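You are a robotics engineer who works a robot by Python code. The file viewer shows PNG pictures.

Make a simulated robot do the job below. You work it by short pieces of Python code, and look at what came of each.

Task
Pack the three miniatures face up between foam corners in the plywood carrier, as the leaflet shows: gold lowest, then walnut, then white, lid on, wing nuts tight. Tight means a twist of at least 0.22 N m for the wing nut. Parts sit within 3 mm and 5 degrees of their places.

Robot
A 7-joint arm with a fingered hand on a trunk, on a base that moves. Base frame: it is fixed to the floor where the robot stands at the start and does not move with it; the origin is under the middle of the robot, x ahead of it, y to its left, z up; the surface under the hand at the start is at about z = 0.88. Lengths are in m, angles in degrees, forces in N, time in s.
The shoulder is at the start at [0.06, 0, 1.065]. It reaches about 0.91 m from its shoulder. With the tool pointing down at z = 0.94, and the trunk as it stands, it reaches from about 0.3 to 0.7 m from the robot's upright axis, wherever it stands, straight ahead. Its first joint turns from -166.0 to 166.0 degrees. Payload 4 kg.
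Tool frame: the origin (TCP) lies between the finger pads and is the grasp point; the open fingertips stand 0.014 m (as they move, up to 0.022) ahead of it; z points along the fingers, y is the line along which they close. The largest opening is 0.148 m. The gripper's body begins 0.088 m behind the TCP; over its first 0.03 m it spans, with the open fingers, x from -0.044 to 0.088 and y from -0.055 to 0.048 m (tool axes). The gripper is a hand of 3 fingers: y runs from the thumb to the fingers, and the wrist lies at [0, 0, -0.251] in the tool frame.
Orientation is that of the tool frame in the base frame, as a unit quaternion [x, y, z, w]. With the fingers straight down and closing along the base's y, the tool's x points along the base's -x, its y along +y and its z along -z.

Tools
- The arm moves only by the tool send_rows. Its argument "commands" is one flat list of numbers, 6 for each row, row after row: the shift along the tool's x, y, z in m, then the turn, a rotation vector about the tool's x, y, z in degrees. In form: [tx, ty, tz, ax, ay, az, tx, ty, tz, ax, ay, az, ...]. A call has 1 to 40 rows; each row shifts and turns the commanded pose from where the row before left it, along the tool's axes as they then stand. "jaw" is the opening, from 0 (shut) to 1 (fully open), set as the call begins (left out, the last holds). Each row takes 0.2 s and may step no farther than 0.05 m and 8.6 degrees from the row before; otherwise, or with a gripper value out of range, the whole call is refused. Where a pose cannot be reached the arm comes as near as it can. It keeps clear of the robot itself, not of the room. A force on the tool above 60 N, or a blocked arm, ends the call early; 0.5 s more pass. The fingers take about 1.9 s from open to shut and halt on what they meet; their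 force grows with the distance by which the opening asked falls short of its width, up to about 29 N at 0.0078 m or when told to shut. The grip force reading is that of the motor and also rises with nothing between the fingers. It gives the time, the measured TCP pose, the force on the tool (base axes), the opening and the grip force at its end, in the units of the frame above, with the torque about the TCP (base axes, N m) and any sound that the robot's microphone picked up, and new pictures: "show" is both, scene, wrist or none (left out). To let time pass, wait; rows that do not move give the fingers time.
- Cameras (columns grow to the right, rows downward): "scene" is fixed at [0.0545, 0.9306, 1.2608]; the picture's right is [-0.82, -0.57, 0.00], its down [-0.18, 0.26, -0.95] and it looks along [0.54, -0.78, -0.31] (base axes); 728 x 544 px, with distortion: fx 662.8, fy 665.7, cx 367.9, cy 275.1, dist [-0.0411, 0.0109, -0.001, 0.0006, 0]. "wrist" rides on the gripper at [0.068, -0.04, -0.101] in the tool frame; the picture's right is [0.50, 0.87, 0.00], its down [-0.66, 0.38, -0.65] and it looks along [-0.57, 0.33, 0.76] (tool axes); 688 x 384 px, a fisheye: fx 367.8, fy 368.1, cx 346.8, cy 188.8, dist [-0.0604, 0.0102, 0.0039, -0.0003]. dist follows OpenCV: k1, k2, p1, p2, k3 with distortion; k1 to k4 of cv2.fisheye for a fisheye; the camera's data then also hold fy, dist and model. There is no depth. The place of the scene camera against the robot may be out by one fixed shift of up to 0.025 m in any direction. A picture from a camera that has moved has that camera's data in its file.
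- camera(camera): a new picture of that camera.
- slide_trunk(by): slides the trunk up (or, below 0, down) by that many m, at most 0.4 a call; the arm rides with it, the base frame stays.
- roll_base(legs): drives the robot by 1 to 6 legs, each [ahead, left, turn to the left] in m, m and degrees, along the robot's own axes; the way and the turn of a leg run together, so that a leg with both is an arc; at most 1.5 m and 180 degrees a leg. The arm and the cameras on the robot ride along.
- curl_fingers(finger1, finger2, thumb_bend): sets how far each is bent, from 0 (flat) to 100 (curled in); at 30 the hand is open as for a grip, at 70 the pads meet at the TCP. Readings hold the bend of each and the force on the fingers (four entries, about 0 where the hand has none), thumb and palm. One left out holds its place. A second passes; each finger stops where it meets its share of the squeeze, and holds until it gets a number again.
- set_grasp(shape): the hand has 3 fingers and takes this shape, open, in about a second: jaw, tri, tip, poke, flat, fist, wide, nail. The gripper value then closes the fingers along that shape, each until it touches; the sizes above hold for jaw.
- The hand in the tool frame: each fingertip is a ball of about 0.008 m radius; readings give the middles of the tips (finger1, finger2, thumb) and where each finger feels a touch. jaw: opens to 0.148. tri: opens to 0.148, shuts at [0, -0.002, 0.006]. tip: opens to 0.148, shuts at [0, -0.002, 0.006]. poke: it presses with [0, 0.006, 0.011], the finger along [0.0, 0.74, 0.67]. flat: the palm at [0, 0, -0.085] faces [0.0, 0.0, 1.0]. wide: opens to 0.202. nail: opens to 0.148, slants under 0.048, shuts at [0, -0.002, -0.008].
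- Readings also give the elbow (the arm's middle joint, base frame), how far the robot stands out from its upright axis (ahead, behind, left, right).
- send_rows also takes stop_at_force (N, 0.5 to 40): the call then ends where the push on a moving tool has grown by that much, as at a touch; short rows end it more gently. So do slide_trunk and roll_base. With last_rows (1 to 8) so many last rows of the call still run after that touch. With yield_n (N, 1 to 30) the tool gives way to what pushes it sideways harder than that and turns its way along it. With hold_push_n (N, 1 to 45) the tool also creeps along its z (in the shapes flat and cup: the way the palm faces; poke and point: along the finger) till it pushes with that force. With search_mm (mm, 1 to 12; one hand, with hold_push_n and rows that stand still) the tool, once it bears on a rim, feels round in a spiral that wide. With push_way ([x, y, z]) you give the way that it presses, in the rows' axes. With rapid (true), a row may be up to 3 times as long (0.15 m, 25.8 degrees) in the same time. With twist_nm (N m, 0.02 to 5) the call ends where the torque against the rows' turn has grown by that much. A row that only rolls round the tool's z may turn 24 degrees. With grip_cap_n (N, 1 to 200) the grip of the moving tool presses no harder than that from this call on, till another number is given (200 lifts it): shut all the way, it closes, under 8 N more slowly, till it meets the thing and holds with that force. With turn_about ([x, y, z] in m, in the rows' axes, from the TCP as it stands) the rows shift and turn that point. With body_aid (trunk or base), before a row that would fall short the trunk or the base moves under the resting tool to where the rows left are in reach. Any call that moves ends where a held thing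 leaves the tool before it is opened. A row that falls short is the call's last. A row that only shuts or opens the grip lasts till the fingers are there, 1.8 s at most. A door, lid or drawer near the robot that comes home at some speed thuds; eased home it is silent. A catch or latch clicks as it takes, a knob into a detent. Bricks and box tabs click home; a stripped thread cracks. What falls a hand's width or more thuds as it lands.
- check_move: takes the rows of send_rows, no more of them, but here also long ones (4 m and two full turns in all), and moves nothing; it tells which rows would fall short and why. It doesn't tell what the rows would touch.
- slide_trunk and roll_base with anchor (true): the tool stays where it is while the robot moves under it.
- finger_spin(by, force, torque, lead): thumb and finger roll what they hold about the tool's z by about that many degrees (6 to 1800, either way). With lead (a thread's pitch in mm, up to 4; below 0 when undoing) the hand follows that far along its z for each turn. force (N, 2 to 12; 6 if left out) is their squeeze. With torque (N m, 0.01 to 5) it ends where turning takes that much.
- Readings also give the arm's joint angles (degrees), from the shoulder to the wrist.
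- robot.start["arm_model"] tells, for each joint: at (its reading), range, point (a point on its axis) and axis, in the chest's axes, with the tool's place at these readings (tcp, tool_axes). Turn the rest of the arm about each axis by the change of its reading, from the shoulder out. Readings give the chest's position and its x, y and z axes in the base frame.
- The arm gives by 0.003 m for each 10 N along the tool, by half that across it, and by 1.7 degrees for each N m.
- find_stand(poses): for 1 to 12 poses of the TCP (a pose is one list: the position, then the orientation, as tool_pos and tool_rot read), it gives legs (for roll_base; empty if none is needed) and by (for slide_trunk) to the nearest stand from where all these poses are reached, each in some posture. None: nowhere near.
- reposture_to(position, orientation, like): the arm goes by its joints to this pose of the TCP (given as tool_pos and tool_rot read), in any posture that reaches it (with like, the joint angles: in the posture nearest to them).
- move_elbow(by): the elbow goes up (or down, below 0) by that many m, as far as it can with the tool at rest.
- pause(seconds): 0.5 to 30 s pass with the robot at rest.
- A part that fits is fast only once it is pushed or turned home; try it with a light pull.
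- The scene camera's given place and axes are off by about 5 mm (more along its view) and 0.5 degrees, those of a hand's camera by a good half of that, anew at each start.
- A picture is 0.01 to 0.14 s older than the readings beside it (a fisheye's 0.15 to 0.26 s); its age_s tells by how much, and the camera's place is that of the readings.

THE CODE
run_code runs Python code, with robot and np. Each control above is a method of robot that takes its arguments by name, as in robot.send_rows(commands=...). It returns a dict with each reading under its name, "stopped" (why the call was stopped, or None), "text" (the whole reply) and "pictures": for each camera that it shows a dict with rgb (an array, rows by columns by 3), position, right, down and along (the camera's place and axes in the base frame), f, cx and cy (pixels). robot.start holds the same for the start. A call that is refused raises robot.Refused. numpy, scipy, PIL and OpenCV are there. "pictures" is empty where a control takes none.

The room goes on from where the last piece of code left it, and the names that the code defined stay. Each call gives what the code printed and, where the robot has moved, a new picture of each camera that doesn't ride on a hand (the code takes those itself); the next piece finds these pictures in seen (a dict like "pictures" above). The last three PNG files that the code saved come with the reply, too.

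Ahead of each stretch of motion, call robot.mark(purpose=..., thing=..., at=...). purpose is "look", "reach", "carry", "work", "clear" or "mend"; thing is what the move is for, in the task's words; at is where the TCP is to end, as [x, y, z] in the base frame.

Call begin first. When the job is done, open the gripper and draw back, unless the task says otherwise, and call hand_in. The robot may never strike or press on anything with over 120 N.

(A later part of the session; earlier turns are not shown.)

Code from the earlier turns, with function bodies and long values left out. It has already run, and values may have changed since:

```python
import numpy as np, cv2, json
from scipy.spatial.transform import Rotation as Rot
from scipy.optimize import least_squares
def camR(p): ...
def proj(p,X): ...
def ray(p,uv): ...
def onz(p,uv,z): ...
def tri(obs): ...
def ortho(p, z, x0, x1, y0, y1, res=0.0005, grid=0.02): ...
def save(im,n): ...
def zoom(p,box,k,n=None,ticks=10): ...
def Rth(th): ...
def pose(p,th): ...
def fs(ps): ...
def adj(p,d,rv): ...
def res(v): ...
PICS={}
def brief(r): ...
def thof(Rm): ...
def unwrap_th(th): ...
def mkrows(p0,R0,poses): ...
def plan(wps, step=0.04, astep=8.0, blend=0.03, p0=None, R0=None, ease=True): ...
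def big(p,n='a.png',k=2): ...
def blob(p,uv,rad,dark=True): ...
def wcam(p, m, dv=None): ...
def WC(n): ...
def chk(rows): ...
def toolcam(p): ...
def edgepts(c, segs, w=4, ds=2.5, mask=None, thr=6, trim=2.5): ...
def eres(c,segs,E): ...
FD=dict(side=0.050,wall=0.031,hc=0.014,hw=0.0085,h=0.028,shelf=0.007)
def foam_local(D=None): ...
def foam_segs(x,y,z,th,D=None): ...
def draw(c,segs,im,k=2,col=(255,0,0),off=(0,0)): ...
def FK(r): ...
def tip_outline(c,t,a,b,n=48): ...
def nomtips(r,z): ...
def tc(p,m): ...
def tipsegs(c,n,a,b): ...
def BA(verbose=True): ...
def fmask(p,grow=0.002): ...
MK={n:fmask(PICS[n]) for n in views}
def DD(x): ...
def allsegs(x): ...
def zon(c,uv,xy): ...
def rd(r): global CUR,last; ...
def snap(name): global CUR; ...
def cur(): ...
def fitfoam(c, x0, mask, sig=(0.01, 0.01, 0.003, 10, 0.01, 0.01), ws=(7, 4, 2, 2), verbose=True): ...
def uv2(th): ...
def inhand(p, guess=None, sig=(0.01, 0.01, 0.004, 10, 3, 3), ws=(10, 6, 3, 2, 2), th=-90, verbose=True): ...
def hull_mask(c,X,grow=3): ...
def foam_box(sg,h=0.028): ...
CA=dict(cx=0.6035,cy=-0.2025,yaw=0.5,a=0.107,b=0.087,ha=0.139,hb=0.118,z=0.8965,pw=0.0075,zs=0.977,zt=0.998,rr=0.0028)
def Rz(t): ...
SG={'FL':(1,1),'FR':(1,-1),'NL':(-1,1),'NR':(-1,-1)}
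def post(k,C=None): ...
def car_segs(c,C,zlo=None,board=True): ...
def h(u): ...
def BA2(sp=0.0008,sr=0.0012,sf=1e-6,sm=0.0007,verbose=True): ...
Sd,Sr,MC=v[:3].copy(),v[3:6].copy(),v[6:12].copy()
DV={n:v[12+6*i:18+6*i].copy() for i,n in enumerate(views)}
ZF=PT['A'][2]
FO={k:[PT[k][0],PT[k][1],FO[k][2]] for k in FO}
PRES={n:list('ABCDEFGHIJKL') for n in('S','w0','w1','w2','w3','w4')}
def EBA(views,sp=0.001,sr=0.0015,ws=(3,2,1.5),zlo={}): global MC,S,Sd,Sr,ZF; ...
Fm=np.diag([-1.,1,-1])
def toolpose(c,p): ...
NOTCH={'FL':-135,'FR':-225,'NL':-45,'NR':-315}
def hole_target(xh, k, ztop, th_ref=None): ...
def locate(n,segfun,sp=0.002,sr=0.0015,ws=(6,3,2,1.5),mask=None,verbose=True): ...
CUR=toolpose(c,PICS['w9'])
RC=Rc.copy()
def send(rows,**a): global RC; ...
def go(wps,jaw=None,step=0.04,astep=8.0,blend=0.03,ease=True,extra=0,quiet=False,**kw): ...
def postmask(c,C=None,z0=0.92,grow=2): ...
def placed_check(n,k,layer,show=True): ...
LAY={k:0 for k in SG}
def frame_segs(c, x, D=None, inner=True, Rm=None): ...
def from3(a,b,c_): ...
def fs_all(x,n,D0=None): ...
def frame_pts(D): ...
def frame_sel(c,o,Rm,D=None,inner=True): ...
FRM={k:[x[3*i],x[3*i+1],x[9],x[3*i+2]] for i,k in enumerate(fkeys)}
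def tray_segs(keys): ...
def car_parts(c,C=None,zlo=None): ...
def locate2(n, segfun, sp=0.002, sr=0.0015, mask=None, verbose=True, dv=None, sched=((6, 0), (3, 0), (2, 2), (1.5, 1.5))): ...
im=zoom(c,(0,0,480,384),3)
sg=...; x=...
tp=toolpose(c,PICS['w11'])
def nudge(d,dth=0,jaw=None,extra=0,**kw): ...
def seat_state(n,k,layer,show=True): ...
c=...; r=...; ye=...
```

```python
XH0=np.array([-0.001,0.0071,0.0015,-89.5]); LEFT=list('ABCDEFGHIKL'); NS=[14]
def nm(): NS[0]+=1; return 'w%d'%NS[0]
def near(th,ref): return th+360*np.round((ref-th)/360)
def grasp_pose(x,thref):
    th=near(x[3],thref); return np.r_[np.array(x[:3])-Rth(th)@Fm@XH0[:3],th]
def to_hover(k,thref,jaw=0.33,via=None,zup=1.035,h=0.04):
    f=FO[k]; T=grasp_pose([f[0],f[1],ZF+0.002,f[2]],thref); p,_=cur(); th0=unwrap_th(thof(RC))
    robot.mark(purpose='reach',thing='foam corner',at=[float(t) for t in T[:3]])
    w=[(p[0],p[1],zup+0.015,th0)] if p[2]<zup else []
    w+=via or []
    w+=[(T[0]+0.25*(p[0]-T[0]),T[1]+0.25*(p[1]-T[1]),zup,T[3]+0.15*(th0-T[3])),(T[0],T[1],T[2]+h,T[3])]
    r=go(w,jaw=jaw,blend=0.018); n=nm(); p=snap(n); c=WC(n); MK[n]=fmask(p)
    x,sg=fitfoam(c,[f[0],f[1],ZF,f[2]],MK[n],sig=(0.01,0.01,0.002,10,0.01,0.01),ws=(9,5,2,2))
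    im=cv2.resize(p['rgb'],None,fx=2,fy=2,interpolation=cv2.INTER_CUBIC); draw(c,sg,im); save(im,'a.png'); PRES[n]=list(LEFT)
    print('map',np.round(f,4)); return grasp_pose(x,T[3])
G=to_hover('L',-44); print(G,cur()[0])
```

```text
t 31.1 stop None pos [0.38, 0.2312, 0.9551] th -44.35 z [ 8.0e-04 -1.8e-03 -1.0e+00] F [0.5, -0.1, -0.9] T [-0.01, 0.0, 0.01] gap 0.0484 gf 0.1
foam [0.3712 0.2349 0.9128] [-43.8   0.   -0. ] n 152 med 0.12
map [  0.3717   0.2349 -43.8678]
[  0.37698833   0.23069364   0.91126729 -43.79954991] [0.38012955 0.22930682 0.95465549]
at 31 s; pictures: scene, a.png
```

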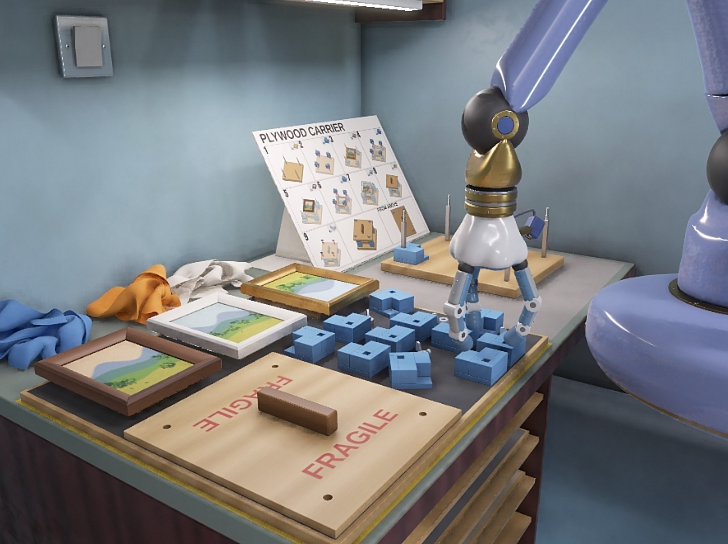

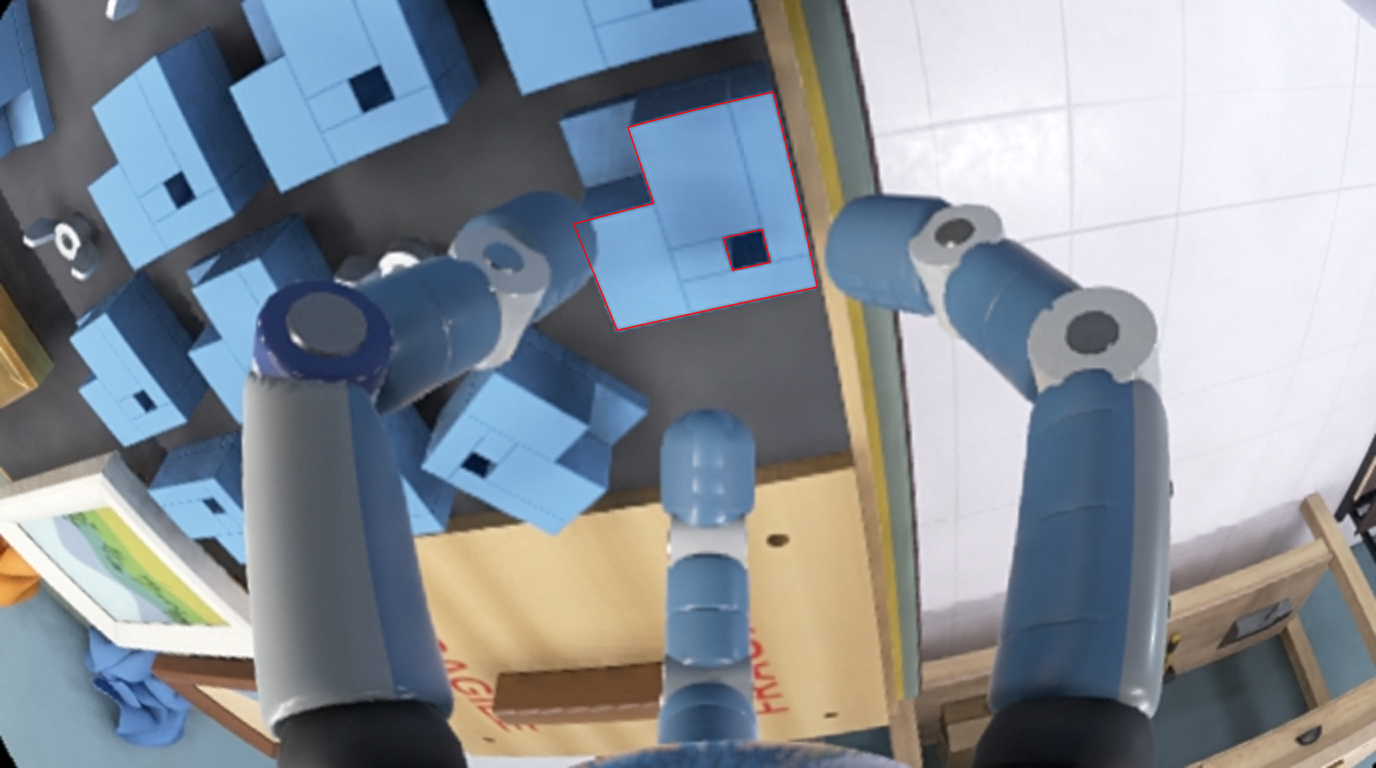

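```python
def longrows(wps):
    p0=cur()[0]; rows=[]; R0=RC; th0=unwrap_th(thof(RC))
    for w_ in wps:
        n=int(np.ceil(abs(w_[3]-th0)/90+1e-6)); 
        ps=[(p0+(np.array(w_[:3])-p0)*(i+1)/n,Rth(th0+(w_[3]-th0)*(i+1)/n)) for i in range(n)]
        rows+=mkrows(p0,R0,ps); p0,R0=ps[-1]; th0=w_[3]
    return rows
for z in(1.03,1.04,1.05):
    T=hole_target(XH0,'FR',z); print(T.round(4),chk(longrows([(0.45,0.1,1.04,-100),(0.6,-0.2,1.04,-200),T]))[1][:330])
T=np.r_[post('FR')[:2],1.025,-225]; print(T,chk(longrows([(0.45,0.1,1.04,-100),(0.6,-0.2,1.04,-200),T]))[1][:330])
```

```text
[   0.7059   -0.2894    1.0285 -226.017 ] every row is in reach
fingertips at the last pose, as now bent (base frame): [[0.736, -0.28, 1.023], [0.695, -0.319, 1.023], [0.681, -0.263, 1.023]]
[   0.7059   -0.2894    1.0385 -226.017 ] every row is in reach
fingertips at the last pose, as now bent (base frame): [[0.736, -0.28, 1.033], [0.695, -0.319, 1.033], [0.681, -0.263, 1.033]]
[   0.7059   -0.2894    1.0485 -226.017 ] every row is in reach
fingertips at the last pose, as now bent (base frame): [[0.736, -0.28, 1.043], [0.695, -0.319, 1.043], [0.681, -0.263, 1.043]]
[   0.71157435   -0.29382902    1.025      -225.        ] every row is in reach
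fingertips at the last pose, as now bent (base frame): [[0.741, -0.284, 1.019], [0.702, -0.323, 1.019], [0.686, -0.268, 1.019]]
at 31 s; pictures: scene
```

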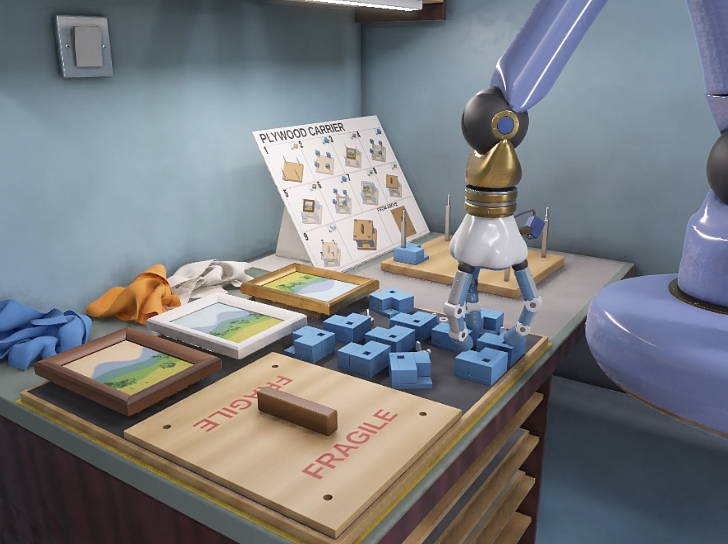

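```python
def grip(G,k):
    p,_=cur()
    r=go([(G[0],G[1],max(G[2]+0.022,p[2]-0.015),G[3]),G],step=0.012,blend=0.004,stop_at_force=4)
    r=send([0]*6,jaw=0.25); print(r['finger forces'],r['finger_gap'])
    p=snap(nm()); x,sg,c=inhand(p,XH0)
    assert min(r['finger forces'][i] for i in(0,1,4))>2 and abs(x[3]+89.5)<5 and max(abs(x[4:]))<4,'bad grip'
    LEFT.remove(k); return x
def carry(xh,k,via=None):
    p,_=cur(); th0=unwrap_th(thof(RC)); T=hole_target(xh,k,1.037)
    robot.mark(purpose='carry',thing='foam corner',at=[float(T[0]),float(T[1]),float(CA['z']+FD['h']*(LAY[k]+1))])
    w=[(p[0],p[1],1.0,th0)]+(via or [(p[0]+0.3*(T[0]-p[0]),p[1]+0.3*(T[1]-p[1]),1.05,th0+0.3*(T[3]-th0))])+[T]
    r=go(w,blend=0.04); return hover_look(xh,k)
def stack_mask(c,grow=3):
    m=np.zeros(c['rgb'].shape[:2],np.uint8)
    for kk in SG:
        if LAY[kk]:
            X=foam_box(foam_segs(*post(kk)[:2],CA['z']+FD['h']*LAY[kk],NOTCH[kk]+CA['yaw']),FD['h']*LAY[kk])
            if ((X-c['position'])@camR(c)[2]).min()>0.01: m|=hull_mask(c,X,grow)
    if NFR[0]:
        z=CA['z']+FD['h']*NFR[0]-0.003; X=np.array([[CA['cx'],CA['cy'],zz]+Rz(CA['yaw'])@[i*0.091,j*0.0705,0] for zz in(CA['z']+0.007,z) for i,j in[(a,b) for a in np.linspace(-1,1,7) for b in np.linspace(-1,1,7)]])
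        X=X[(X-c['position'])@camR(c)[2]>0.01]; m|=hull_mask(c,X,grow)
    return m
NFR=[0]
def hover_look(xh,k):
    global CUR
    n=nm(); p=snap(n); xh,sg,c=inhand(p,xh[:4]); MK[n]=fmask(p)|hull_mask(c,foam_box(sg))|stack_mask(WC(n)); MK[n][368:]=1
    im=cv2.resize(p['rgb'],None,fx=2,fy=2,interpolation=cv2.INTER_CUBIC); draw(c,sg,im)
    c=locate2(n,lambda c:car_parts(c,zlo={kk:CA['z']+FD['h']*LAY[kk] for kk in SG})[:2],sp=0.0012,sr=0.001,sched=((8,0),(3,0),(2,2),(1.5,1.5)))
    draw(c,car_segs(c,CA),im,col=(0,160,0)); save(im,'a.png'); CUR=toolpose(c,p); H=CUR[0]+CUR[1]@Fm@xh[:3]
    print('hole off',((H-post(k))*1e3).round(2),'tilt',CUR[1][:,2].round(4)); return xh
xh=grip(G,'L'); xh=carry(xh,'FR'); print(last['joint angles'],last['trunk travel left (down, up)'])
```

```text
t 33.5 stop stopped in row 5: the force on the tool changed by as much as was asked; the commanded pose now lies on the row's line, as far along as the tool got pos [0.3756, 0.2335, 0.9133] th -43.84 z [ 0.0034 -0.0029 -1.    ] F [0.0, -0.1, 1.9] T [-0.03, -0.06, 0.01] gap 0.0486 gf 0.1
[9.6, 10.2, 0.1, 0.0, 10.5, 0.1] 0.0401
foam [-0.0012  0.0084  0.0032] [-89.17   1.23  -0.11] n 125 med 0.15
t 40.5 stop None pos [0.7043, -0.2886, 1.0346] th 133.69 z [-0.0026  0.0011 -1.    ] F [0.3, 0.2, -1.1] T [-0.03, -0.07, -0.04] gap 0.0398 gf 11.1
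foam [-0.0004  0.0075  0.0024] [-88.14   0.77   1.28] n 123 med 0.22
loc w17 [1.68 0.08 0.53] [-0.05 -0.06 -0.08] sd [0.25 0.28 0.24] n 118 54 med 0.05 0.06
hole off [-9.60000e-01  2.00000e-02  1.03606e+03] tilt [-0.0035  0.0017 -1.    ]
[17.9, 66.1, -36.5, 30.1, 33.0, 89.2, 11.1] [-0.585, 0.005]
at 40 s; pictures: scene, a.png
```

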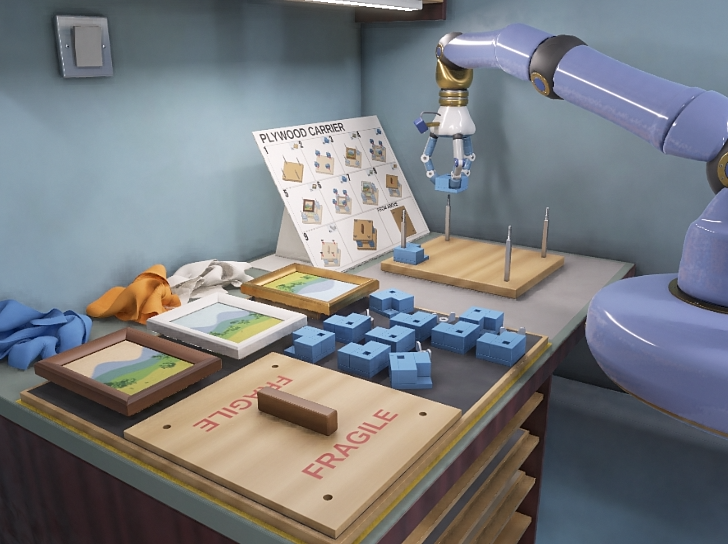

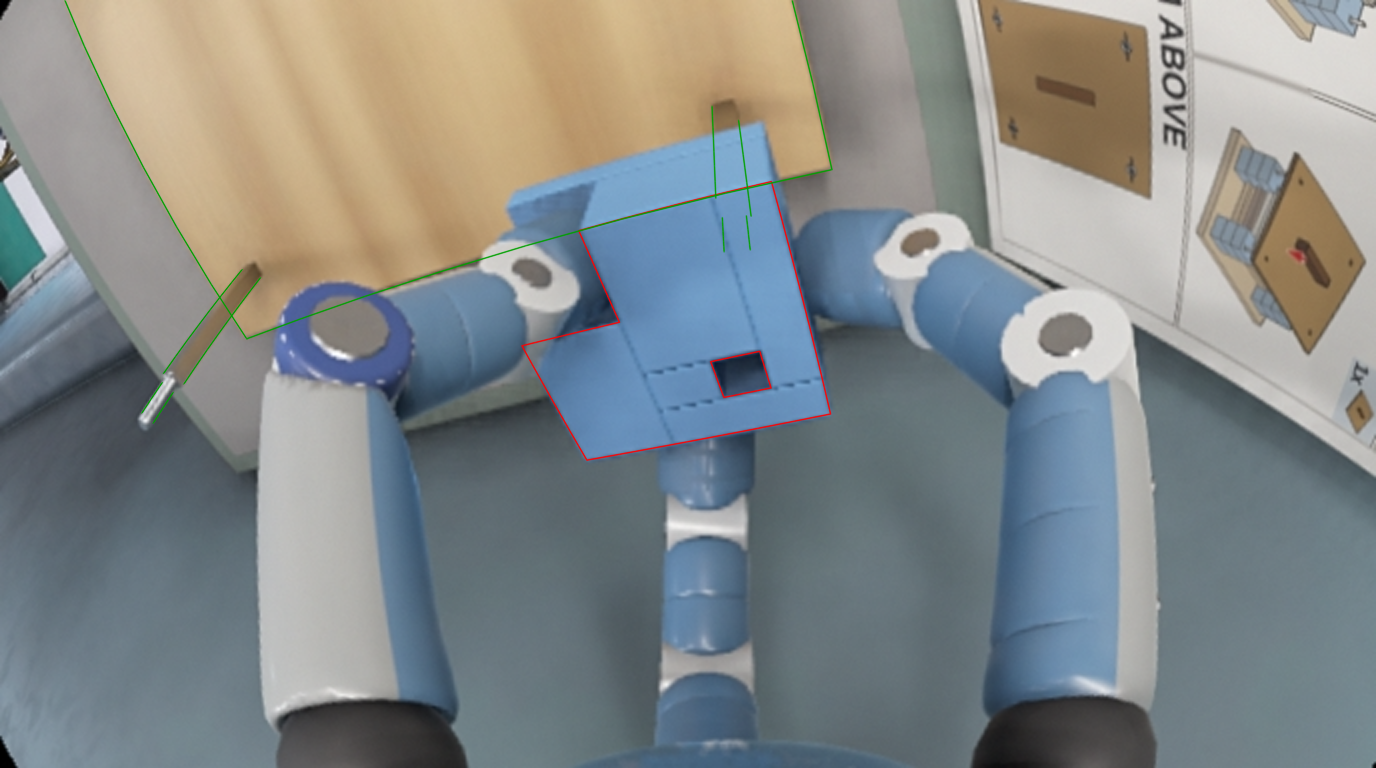

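```python
XH0[2]=0.0
def insert(xh,k):
    xx=np.array(xh[:4]); Rt_=Rot.from_rotvec(np.radians([xh[4],xh[5],0])).as_matrix(); xx[:2]+=(Rt_@[0,0,-0.010])[:2]
    T=hole_target(xx,k,CA['z']+FD['h']*(LAY[k]+1)-0.003); p,_=cur()
    r=go([(T[0],T[1],p[2]-0.007,T[3]),T],step=0.01,blend=0.002,stop_at_force=4); print(r['finger forces'])
    n=nm(); snap(n); return seat_state(n,k,LAY[k]+1)
off,ye,c=insert(xh,'FR')
```

```text
t 44.2 stop stopped in row 9: the force on the tool changed by as much as was asked; the commanded pose now lies on the row's line, as far along as the tool got pos [0.705, -0.2887, 0.9656] th 132.56 z [ 0.0015 -0.0037 -1.    ] F [0.9, -3.7, -1.4] T [0.07, 0.0, -0.06] gap 0.04 gf 10.7
[6.6, 8.1, 0.1, 0.0, 12.3, 0.0]
loc w18 [1.93 0.92 0.36] [-0.13 -0.11  0.03] sd [0.15 0.33 0.24] n 121 78 med 0.10 0.11
off [-0.23 -2.92  0.84] yaw err -0.58 tilt [0. 0.] tool [ 0.7054 -0.2872  0.9644]
at 44 s; pictures: scene, a.png
```

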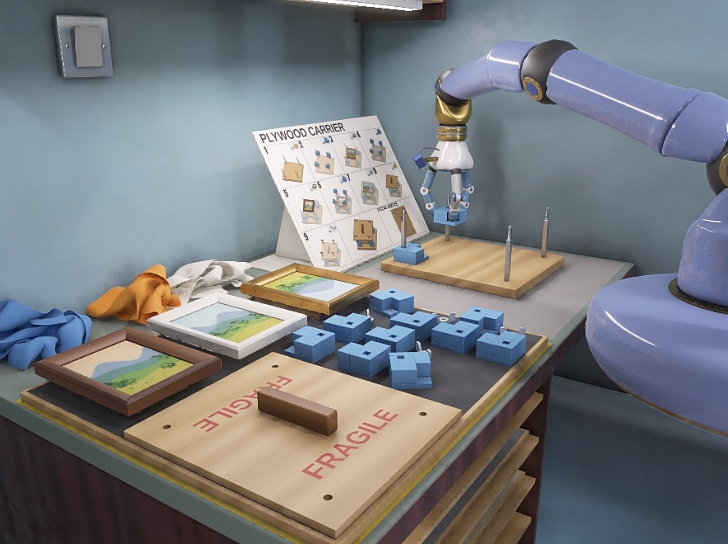

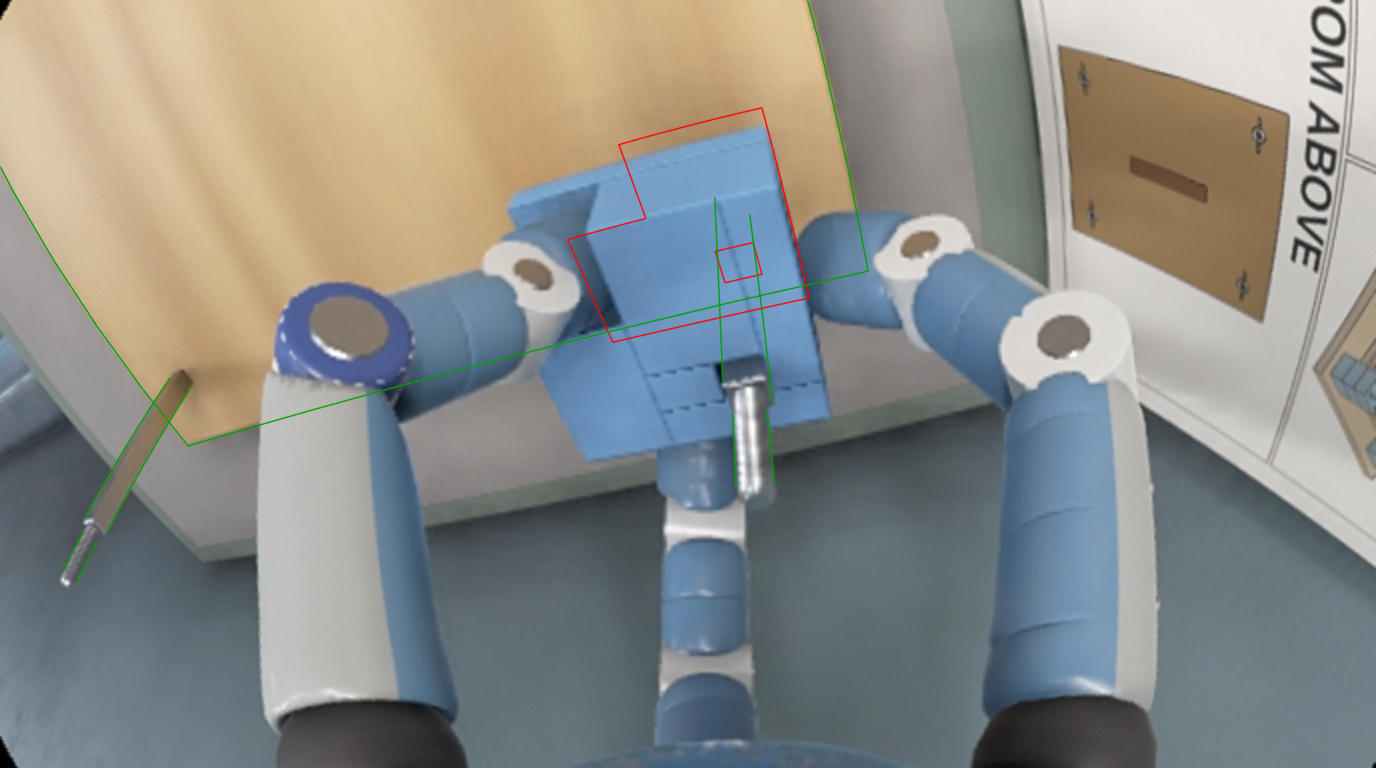

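```python
def finish_down(k,side=(0,0)):
    p,_=cur(); th=unwrap_th(thof(RC)); zt=CA['z']+FD['h']*(LAY[k]+1)-0.0045
    r=go([(p[0]+side[0],p[1]+side[1],max(p[2]-0.005,zt+0.001),th),(p[0]+side[0],p[1]+side[1],zt,th)],step=0.01,blend=0.002,stop_at_force=5); print(r['finger forces'])
    n=nm(); snap(n); return seat_state(n,k,LAY[k]+1)
off,ye,c=finish_down('FR',(0.0003,-0.0015))
```

```text
t 46.4 stop None pos [0.7043, -0.2889, 0.9212] th 132.92 z [ 7.0e-04 -1.9e-03 -1.0e+00] F [-0.1, -1.1, 4.7] T [0.1, 0.11, -0.03] gap 0.04 gf 11.2
[7.4, 8.3, 0.0, 0.0, 16.7, 0.0]
loc w19 [1.62 0.3  2.55] [-0.25 -0.11 -0.03] sd [0.08 0.22 0.15] n 140 88 med 0.23 0.17
off [-0.47 -0.06  3.92] yaw err -0.05 tilt [-1. -1.] tool [ 0.7058 -0.2889  0.9229]
at 46 s; pictures: scene, a.png
```

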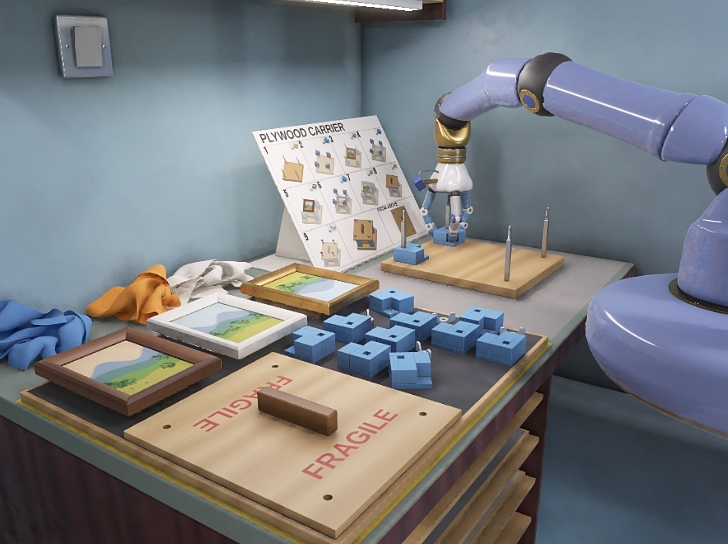

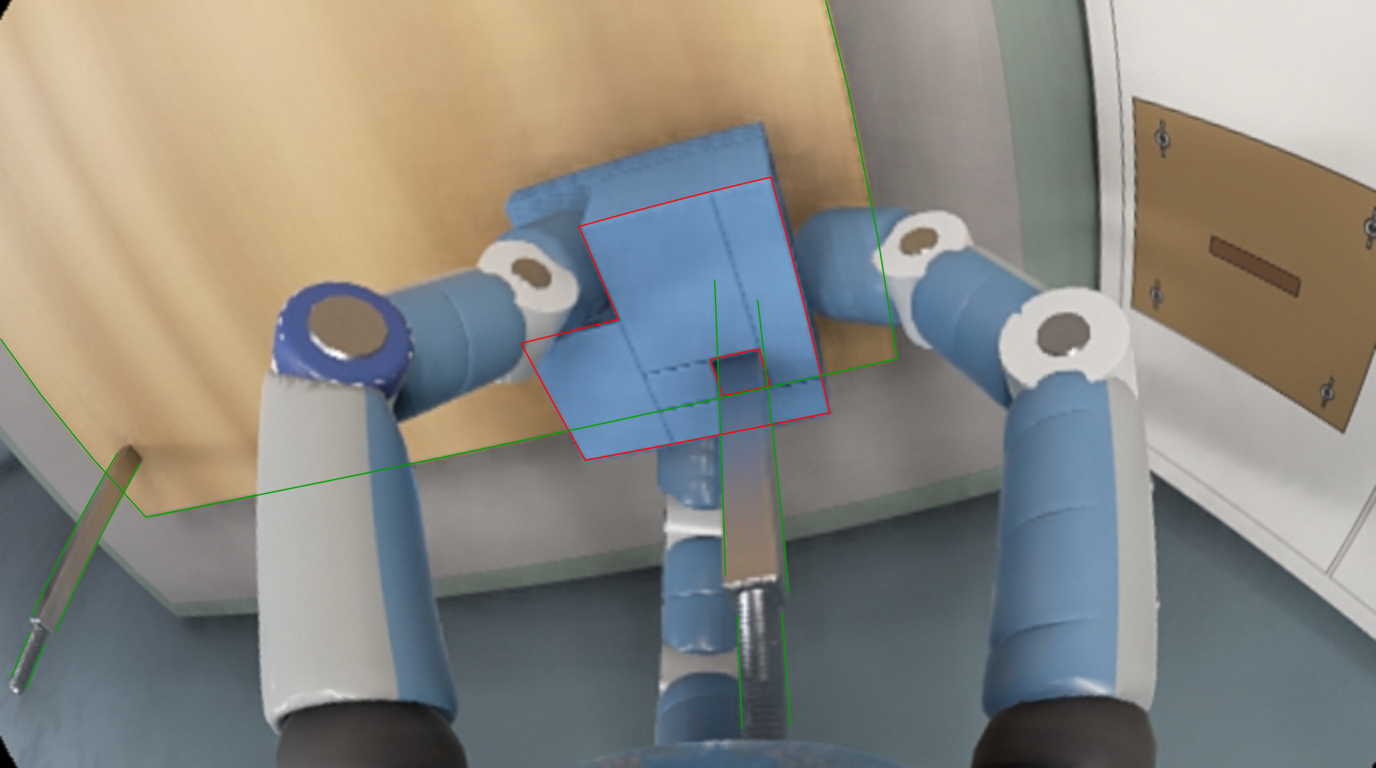

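```python
r=nudge([0,-0.0005,-0.0035],stop_at_force=6,extra=1); brief(r); print(r['finger forces'],r['joint angles'],r['chest position'])
n=nm(); snap(n); off,ye,c=seat_state(n,'FR',1)
```

```text
t 47.5 stop stopped in row 2: the force on the tool changed by as much as was asked; the commanded pose now lies on the row's line, as far along as the tool got pos [0.7041, -0.2889, 0.9209] th 132.71 z [-0.0026  0.0011 -1.    ] F [1.7, -0.9, 3.7] T [0.06, 0.05, 0.05] gap 0.0401 gf 13.9
[8.5, 10.1, 0.0, 0.1, 18.1, 0.0] [15.4, 70.7, -33.8, 42.3, 33.2, 73.7, 8.8] [0.074, -0.0, 1.1506]
loc w20 [ 1.69  0.75 -0.47] [-0.27 -0.16 -0.  ] sd [0.08 0.2  0.15] n 139 79 med 0.22 0.20
off [-1.1   0.13  0.25] yaw err -0.24 tilt [-0.6 -0.4] tool [ 0.705  -0.2883  0.9194]
at 47 s; pictures: scene, a.png
```

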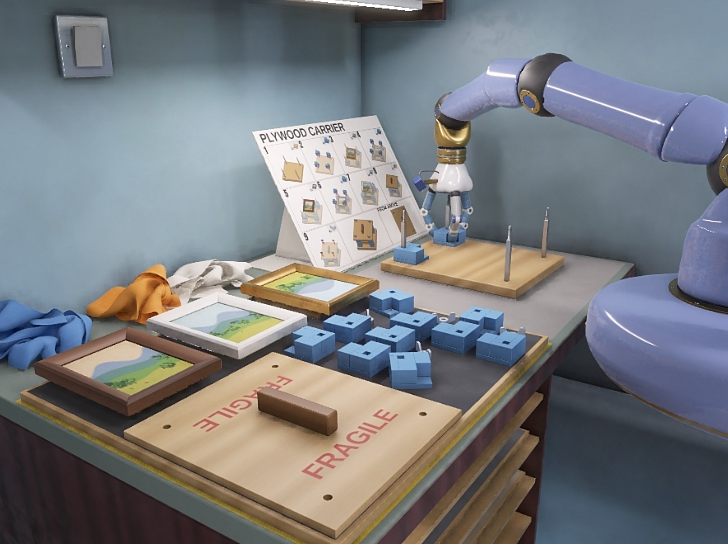

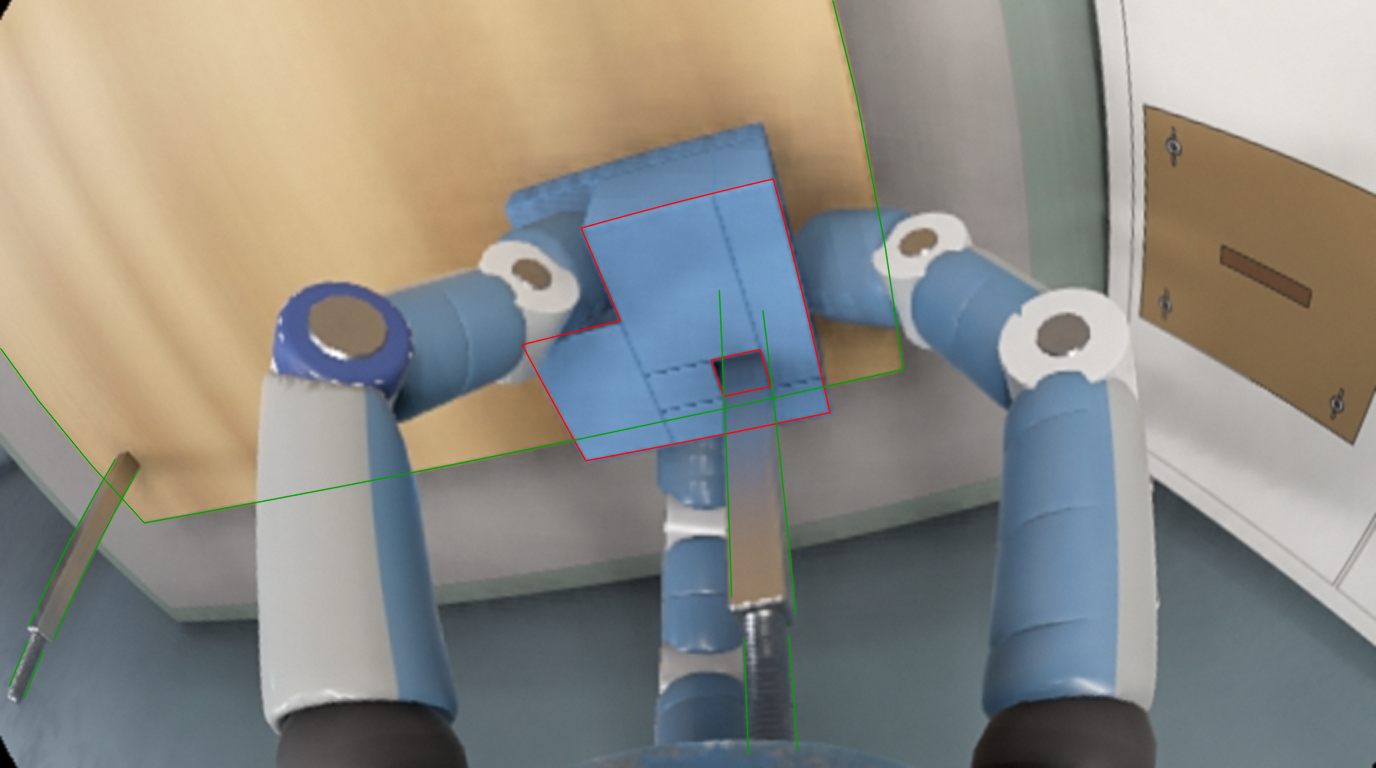

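```python
r=nudge([0.001,-0.0005,0.0003]); 
robot.mark(purpose='clear',thing='foam corner',at=[0.705,-0.289,1.04])
r=send([0]*12,jaw=0.34); brief(r); n=nm(); snap(n); off,ye,c=seat_state(n,'FR',1); LAY['FR']=1
```

```text
t 49.5 stop None pos [0.7055, -0.2894, 0.9211] th 132.71 z [-0.0026  0.0011 -1.    ] F [-0.4, -0.9, 0.3] T [0.04, 0.01, -0.03] gap 0.0499 gf 0.1
loc w21 [ 1.31  1.22 -1.07] [-0.33 -0.17 -0.02] sd [0.08 0.2  0.16] n 143 78 med 0.27 0.21
off [-0.    0.15 -0.2 ] yaw err -0.01 tilt [-0.2  0.5] tool [ 0.7065 -0.2885  0.9199]
at 50 s; pictures: scene, a.png
```

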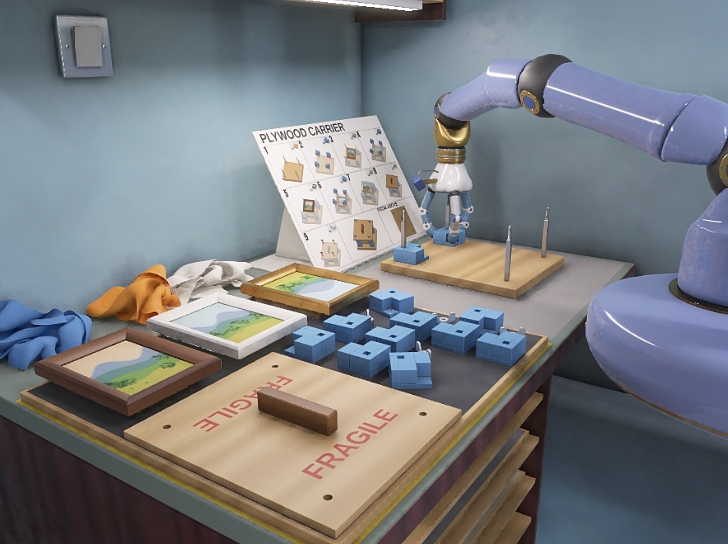

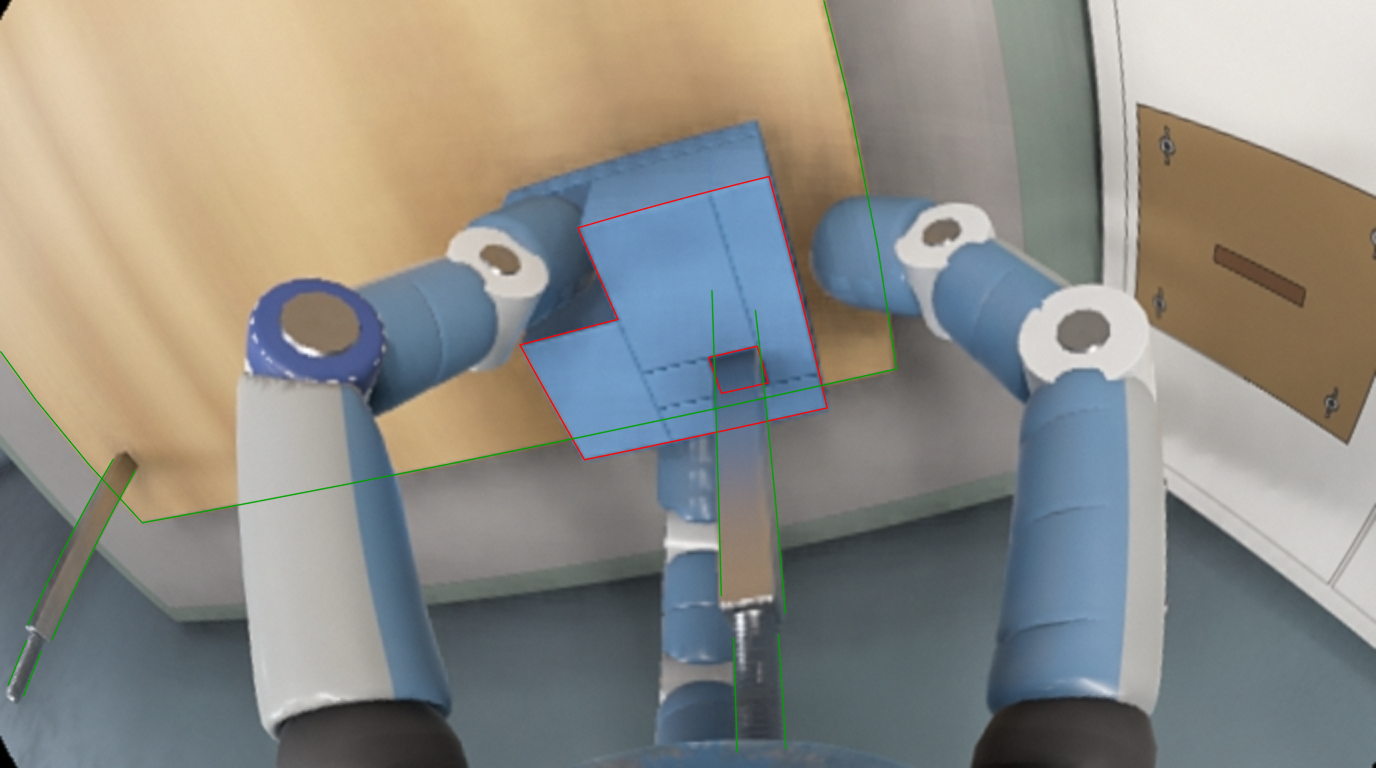

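```python
def to_hover(k,thref,jaw=0.33,via=None,zup=1.035,h=0.04):
    f=FO[k]; T=grasp_pose([f[0],f[1],ZF+0.001,f[2]],thref); p,_=cur(); th0=unwrap_th(thof(RC))
    robot.mark(purpose='reach',thing='foam corner',at=[float(t) for t in T[:3]])
    w=[(p[0],p[1],zup+0.005,th0)] if p[2]<zup else []
    w+=via or []
    w+=[(T[0]+0.25*(p[0]-T[0]),T[1]+0.25*(p[1]-T[1]),zup,T[3]+0.15*(th0-T[3])),(T[0],T[1],T[2]+h,T[3])]
    r=go(w,jaw=jaw,blend=0.018,extra=3); n=nm(); p=snap(n); c=WC(n); MK[n]=fmask(p)
    x,sg=fitfoam(c,[f[0],f[1],ZF,f[2]],MK[n],sig=(0.01,0.01,0.002,10,0.01,0.01),ws=(9,5,2,2))
    im=cv2.resize(p['rgb'],None,fx=2,fy=2,interpolation=cv2.INTER_CUBIC); draw(c,sg,im); save(im,'a.png'); PRES[n]=list(LEFT)
    print('map',np.round(f,4),n); return grasp_pose(x,T[3])
def carry(xh,k,via=None):
    p,_=cur(); th0=unwrap_th(thof(RC)); T=hole_target(xh,k,1.036)
    robot.mark(purpose='carry',thing='foam corner',at=[float(T[0]),float(T[1]),float(CA['z']+FD['h']*(LAY[k]+1))])
    w=[(p[0],p[1],1.0,th0)]+(via or [(p[0]+0.3*(T[0]-p[0]),p[1]+0.3*(T[1]-p[1]),1.05,th0+0.3*(T[3]-th0))])+[T]
    r=go(w,blend=0.04,extra=3); return hover_look(xh,k)
G=to_hover('K',-189,jaw=0.32); print(G,cur()[0])
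```

```text
t 54.2 stop None pos [0.4578, 0.2878, 0.9564] th 171.56 z [ 2.0e-04  2.8e-03 -1.0e+00] F [-0.2, 0.6, -0.2] T [-0.04, 0.02, 0.0] gap 0.0467 gf 0.1
foam [0.4653 0.2854 0.9139] [171.51  -0.     0.  ] n 145 med 0.11
map [  0.4649   0.2874 171.345 ] w22
[   0.45809971    0.28544017    0.91385482 -188.48818074] [0.45609783 0.28781856 0.95558512]
at 54 s; pictures: scene, a.png
```

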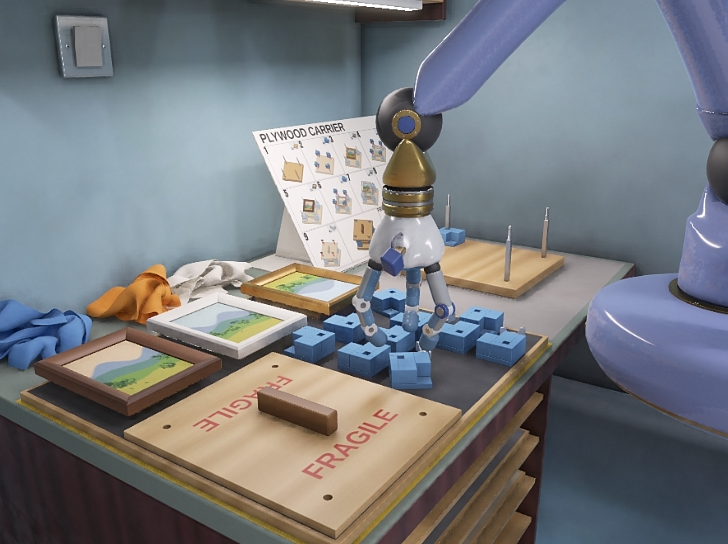

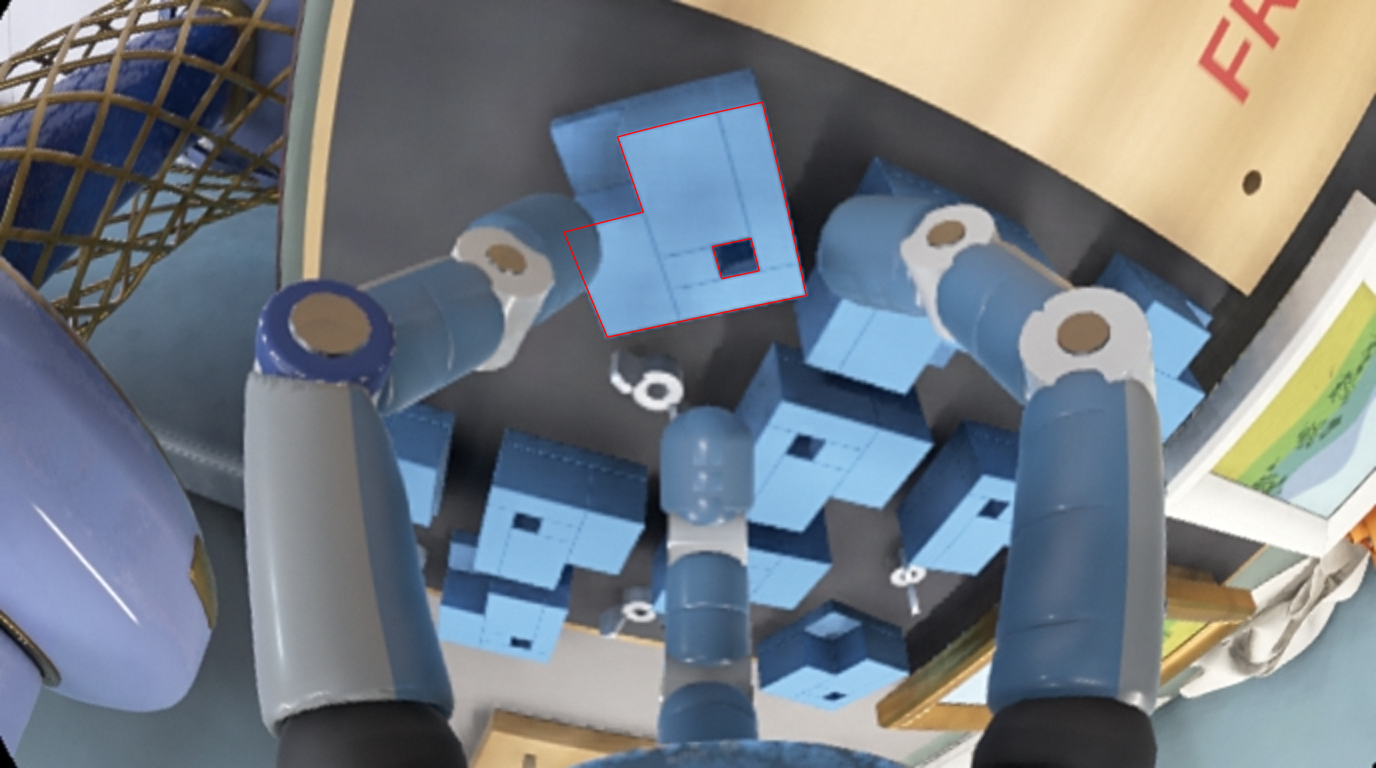

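```python
c=locate('w22',lambda c:tray_segs([k for k in 'KDFG']),ws=(6,3,2))
zoom(PICS['w5'],(50,30,150,100),8,'a.png',ticks=5); zoom(PICS['w4'],(100,10,190,70),8,'b.png',ticks=5)
def sd_box(P,ctr,half,yaw):
    q=np.abs((P-ctr)@Rz(yaw))-half; return np.linalg.norm(np.maximum(q,0),axis=-1)+np.minimum(q.max(-1),0)
def sd_foam(P,f,ztop):
    s,wl,hc,H=FD['side'],FD['wall'],FD['hc'],FD['h']; yaw=f[2]-45; o=np.array([f[0],f[1],ztop])
    B=[((s/2-hc,wl/2-hc,-H/2),(s/2,wl/2,H/2)),((wl/2-hc,s/2-hc,-H/2),(wl/2,s/2,H/2)),((s/2-hc,s/2-hc,-H+0.004),(s/2,s/2,0.004))]
    return np.min([sd_box(P,o+Rz(yaw)@np.array(a),np.array(b),yaw) for a,b in B],0)
def finger_pts(T,r,slant=42):
    out=[]
    for da in(-120,120,0):
        e=uv2(T[3]+da); t=np.array(T[:3])+e*r+[0,0,-0.0058]; d=e*np.sin(np.radians(slant))+np.array([0,0,np.cos(np.radians(slant))])
        out.append(t+d*np.linspace(0,0.02,9)[:,None])
    return np.array(out)
def clear(T,r,others,extra={}):
    P=finger_pts(T,r); res={}
    for k in others: res[k]=sd_foam(P,FO[k],ZF).min(1)-0.009
    for k,f in FRM.items():
        if k in FLEFT: res[k]=sd_box(P,np.array([f[0],f[1],f[2]+0.008]),np.array([0.091,0.0705,0.008]),f[3]).min(1)-0.009
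    for k,fn in extra.items(): res[k]=fn(P).min(1)-0.009
    return {k:(v_*1e3).round(1).tolist() for k,v_ in res.items() if v_.min()<0.005}
FLEFT=['gold','white','walnut']
rem=list(LEFT)
for k in 'KCDGBAFEHI':
    f=FO[k]; T=grasp_pose([f[0],f[1],ZF,f[2]],0); print(k,clear(T,0.0315,rem)); rem.remove(k)
```

```text
loc w22 [-0.44  1.7  -0.34] [ 0.09 -0.1  -0.08] sd [0.14 0.1  0.21] n 365 med 0.16
K {'G': [2.0, 16.5, 57.6], 'K': [1.5, 3.0, 0.4]}
C {'C': [1.5, 3.0, 0.4]}
D {'D': [1.5, 3.0, 0.4]}
G {'G': [1.5, 3.0, 0.4]}
B {'B': [1.5, 3.0, 0.4]}
A {'A': [1.5, 3.0, 0.4], 'gold': [-7.7, 51.9, 49.4]}
F {'F': [1.5, 3.0, 0.4]}
E {'E': [1.5, 3.0, 0.4]}
H {'H': [1.5, 3.0, 0.4], 'I': [48.8, -2.6, 56.3]}
I {'I': [1.5, 3.0, 0.4]}
at 54 s; pictures: a.png, b.png
```

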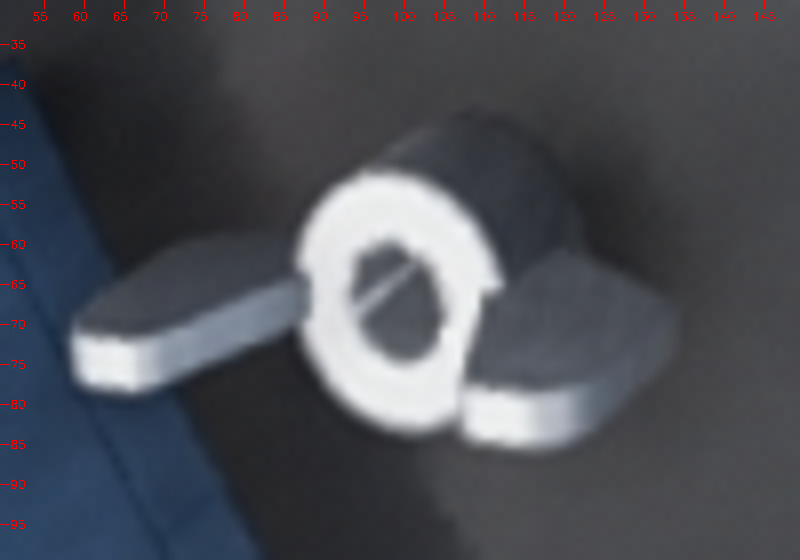

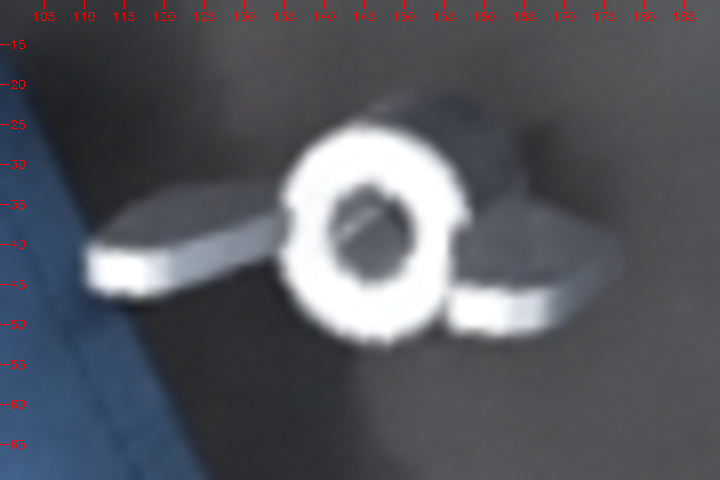

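```python
N1={'hub':{'w5':(99.2,67.2),'w4':(145.8,38.5),'w3':(333.5,68),'w22':(328.5,194.5)},'wa':{'w5':(62.8,74.8),'w4':(114.5,43.2),'w3':(313.5,68)},'wb':{'w5':(112,81.5),'w4':(160,48),'w3':(351,77.7)}}
for k,d in N1.items(): print(k,tri([(WC(n),u) for n,u in d.items()]))
XH0[:2]=[-0.0005,0.0073]
G[:2]+=(Rth(G[3])@Fm@np.array([-0.0005,-0.0002,0]))[:2]
xh=grip(G,'K'); xh=carry(xh,'NR'); print(last['joint angles'],last['elbow'])
```

```text
hub (array([0.46666974, 0.22754891, 0.89594283]), [array([ 0.3, -0.3]), array([0.3, 0. ]), array([-0.2,  0.1]), array([0. , 0.4])])
wa (array([0.47979775, 0.22053935, 0.90515282]), [array([ 0.2, -0.9]), array([-0.1, -0.2]), array([-0. ,  0.7])])
wb (array([0.45442131, 0.23435922, 0.90671021]), [array([-0. ,  0.2]), array([-0. ,  0.3]), array([ 0. , -0.3])])
t 56.7 stop stopped in row 5: the force on the tool changed by as much as was asked; the commanded pose now lies on the row's line, as far along as the tool got pos [0.4601, 0.2858, 0.9137] th 171.40 z [-0.0013  0.0015 -1.    ] F [0.0, 0.3, 2.2] T [0.0, 0.08, 0.0] gap 0.0469 gf 0.0
[8.5, 8.4, 0.0, 0.1, 9.4, 0.1] 0.0397
foam [0.0001 0.0074 0.0028] [-89.16   1.68   0.16] n 124 med 0.15
orientation resync
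t 61.0 stop stopped in row 14: the held thing left the tool; the commanded pose is now the measured one pos [0.4868, -0.05, 1.0428] th 95.96 z [-2.e-04  4.e-03 -1.e+00] F [-0.4, 0.9, 0.2] T [0.02, 0.03, 0.02] gap 0.0361 gf 0.0
foam [-0.0086  0.0042  0.0151] [-82.06   0.19   8.52] n 24 med 0.55
loc w24 [-0.08 -1.45 -2.03] [ 0.02 -0.04 -0.06] sd [0.38 0.17 0.41] n 84 2 med 0.11 0.86
hole off [  -1.31  237.38 1054.55] tilt [-0.0044  0.0058 -1.    ]
[-39.0, 14.4, -52.8, 121.6, 15.1, 50.9, 61.5] [0.2306, 0.0447, 1.472]
at 61 s; pictures: scene, a.png
```

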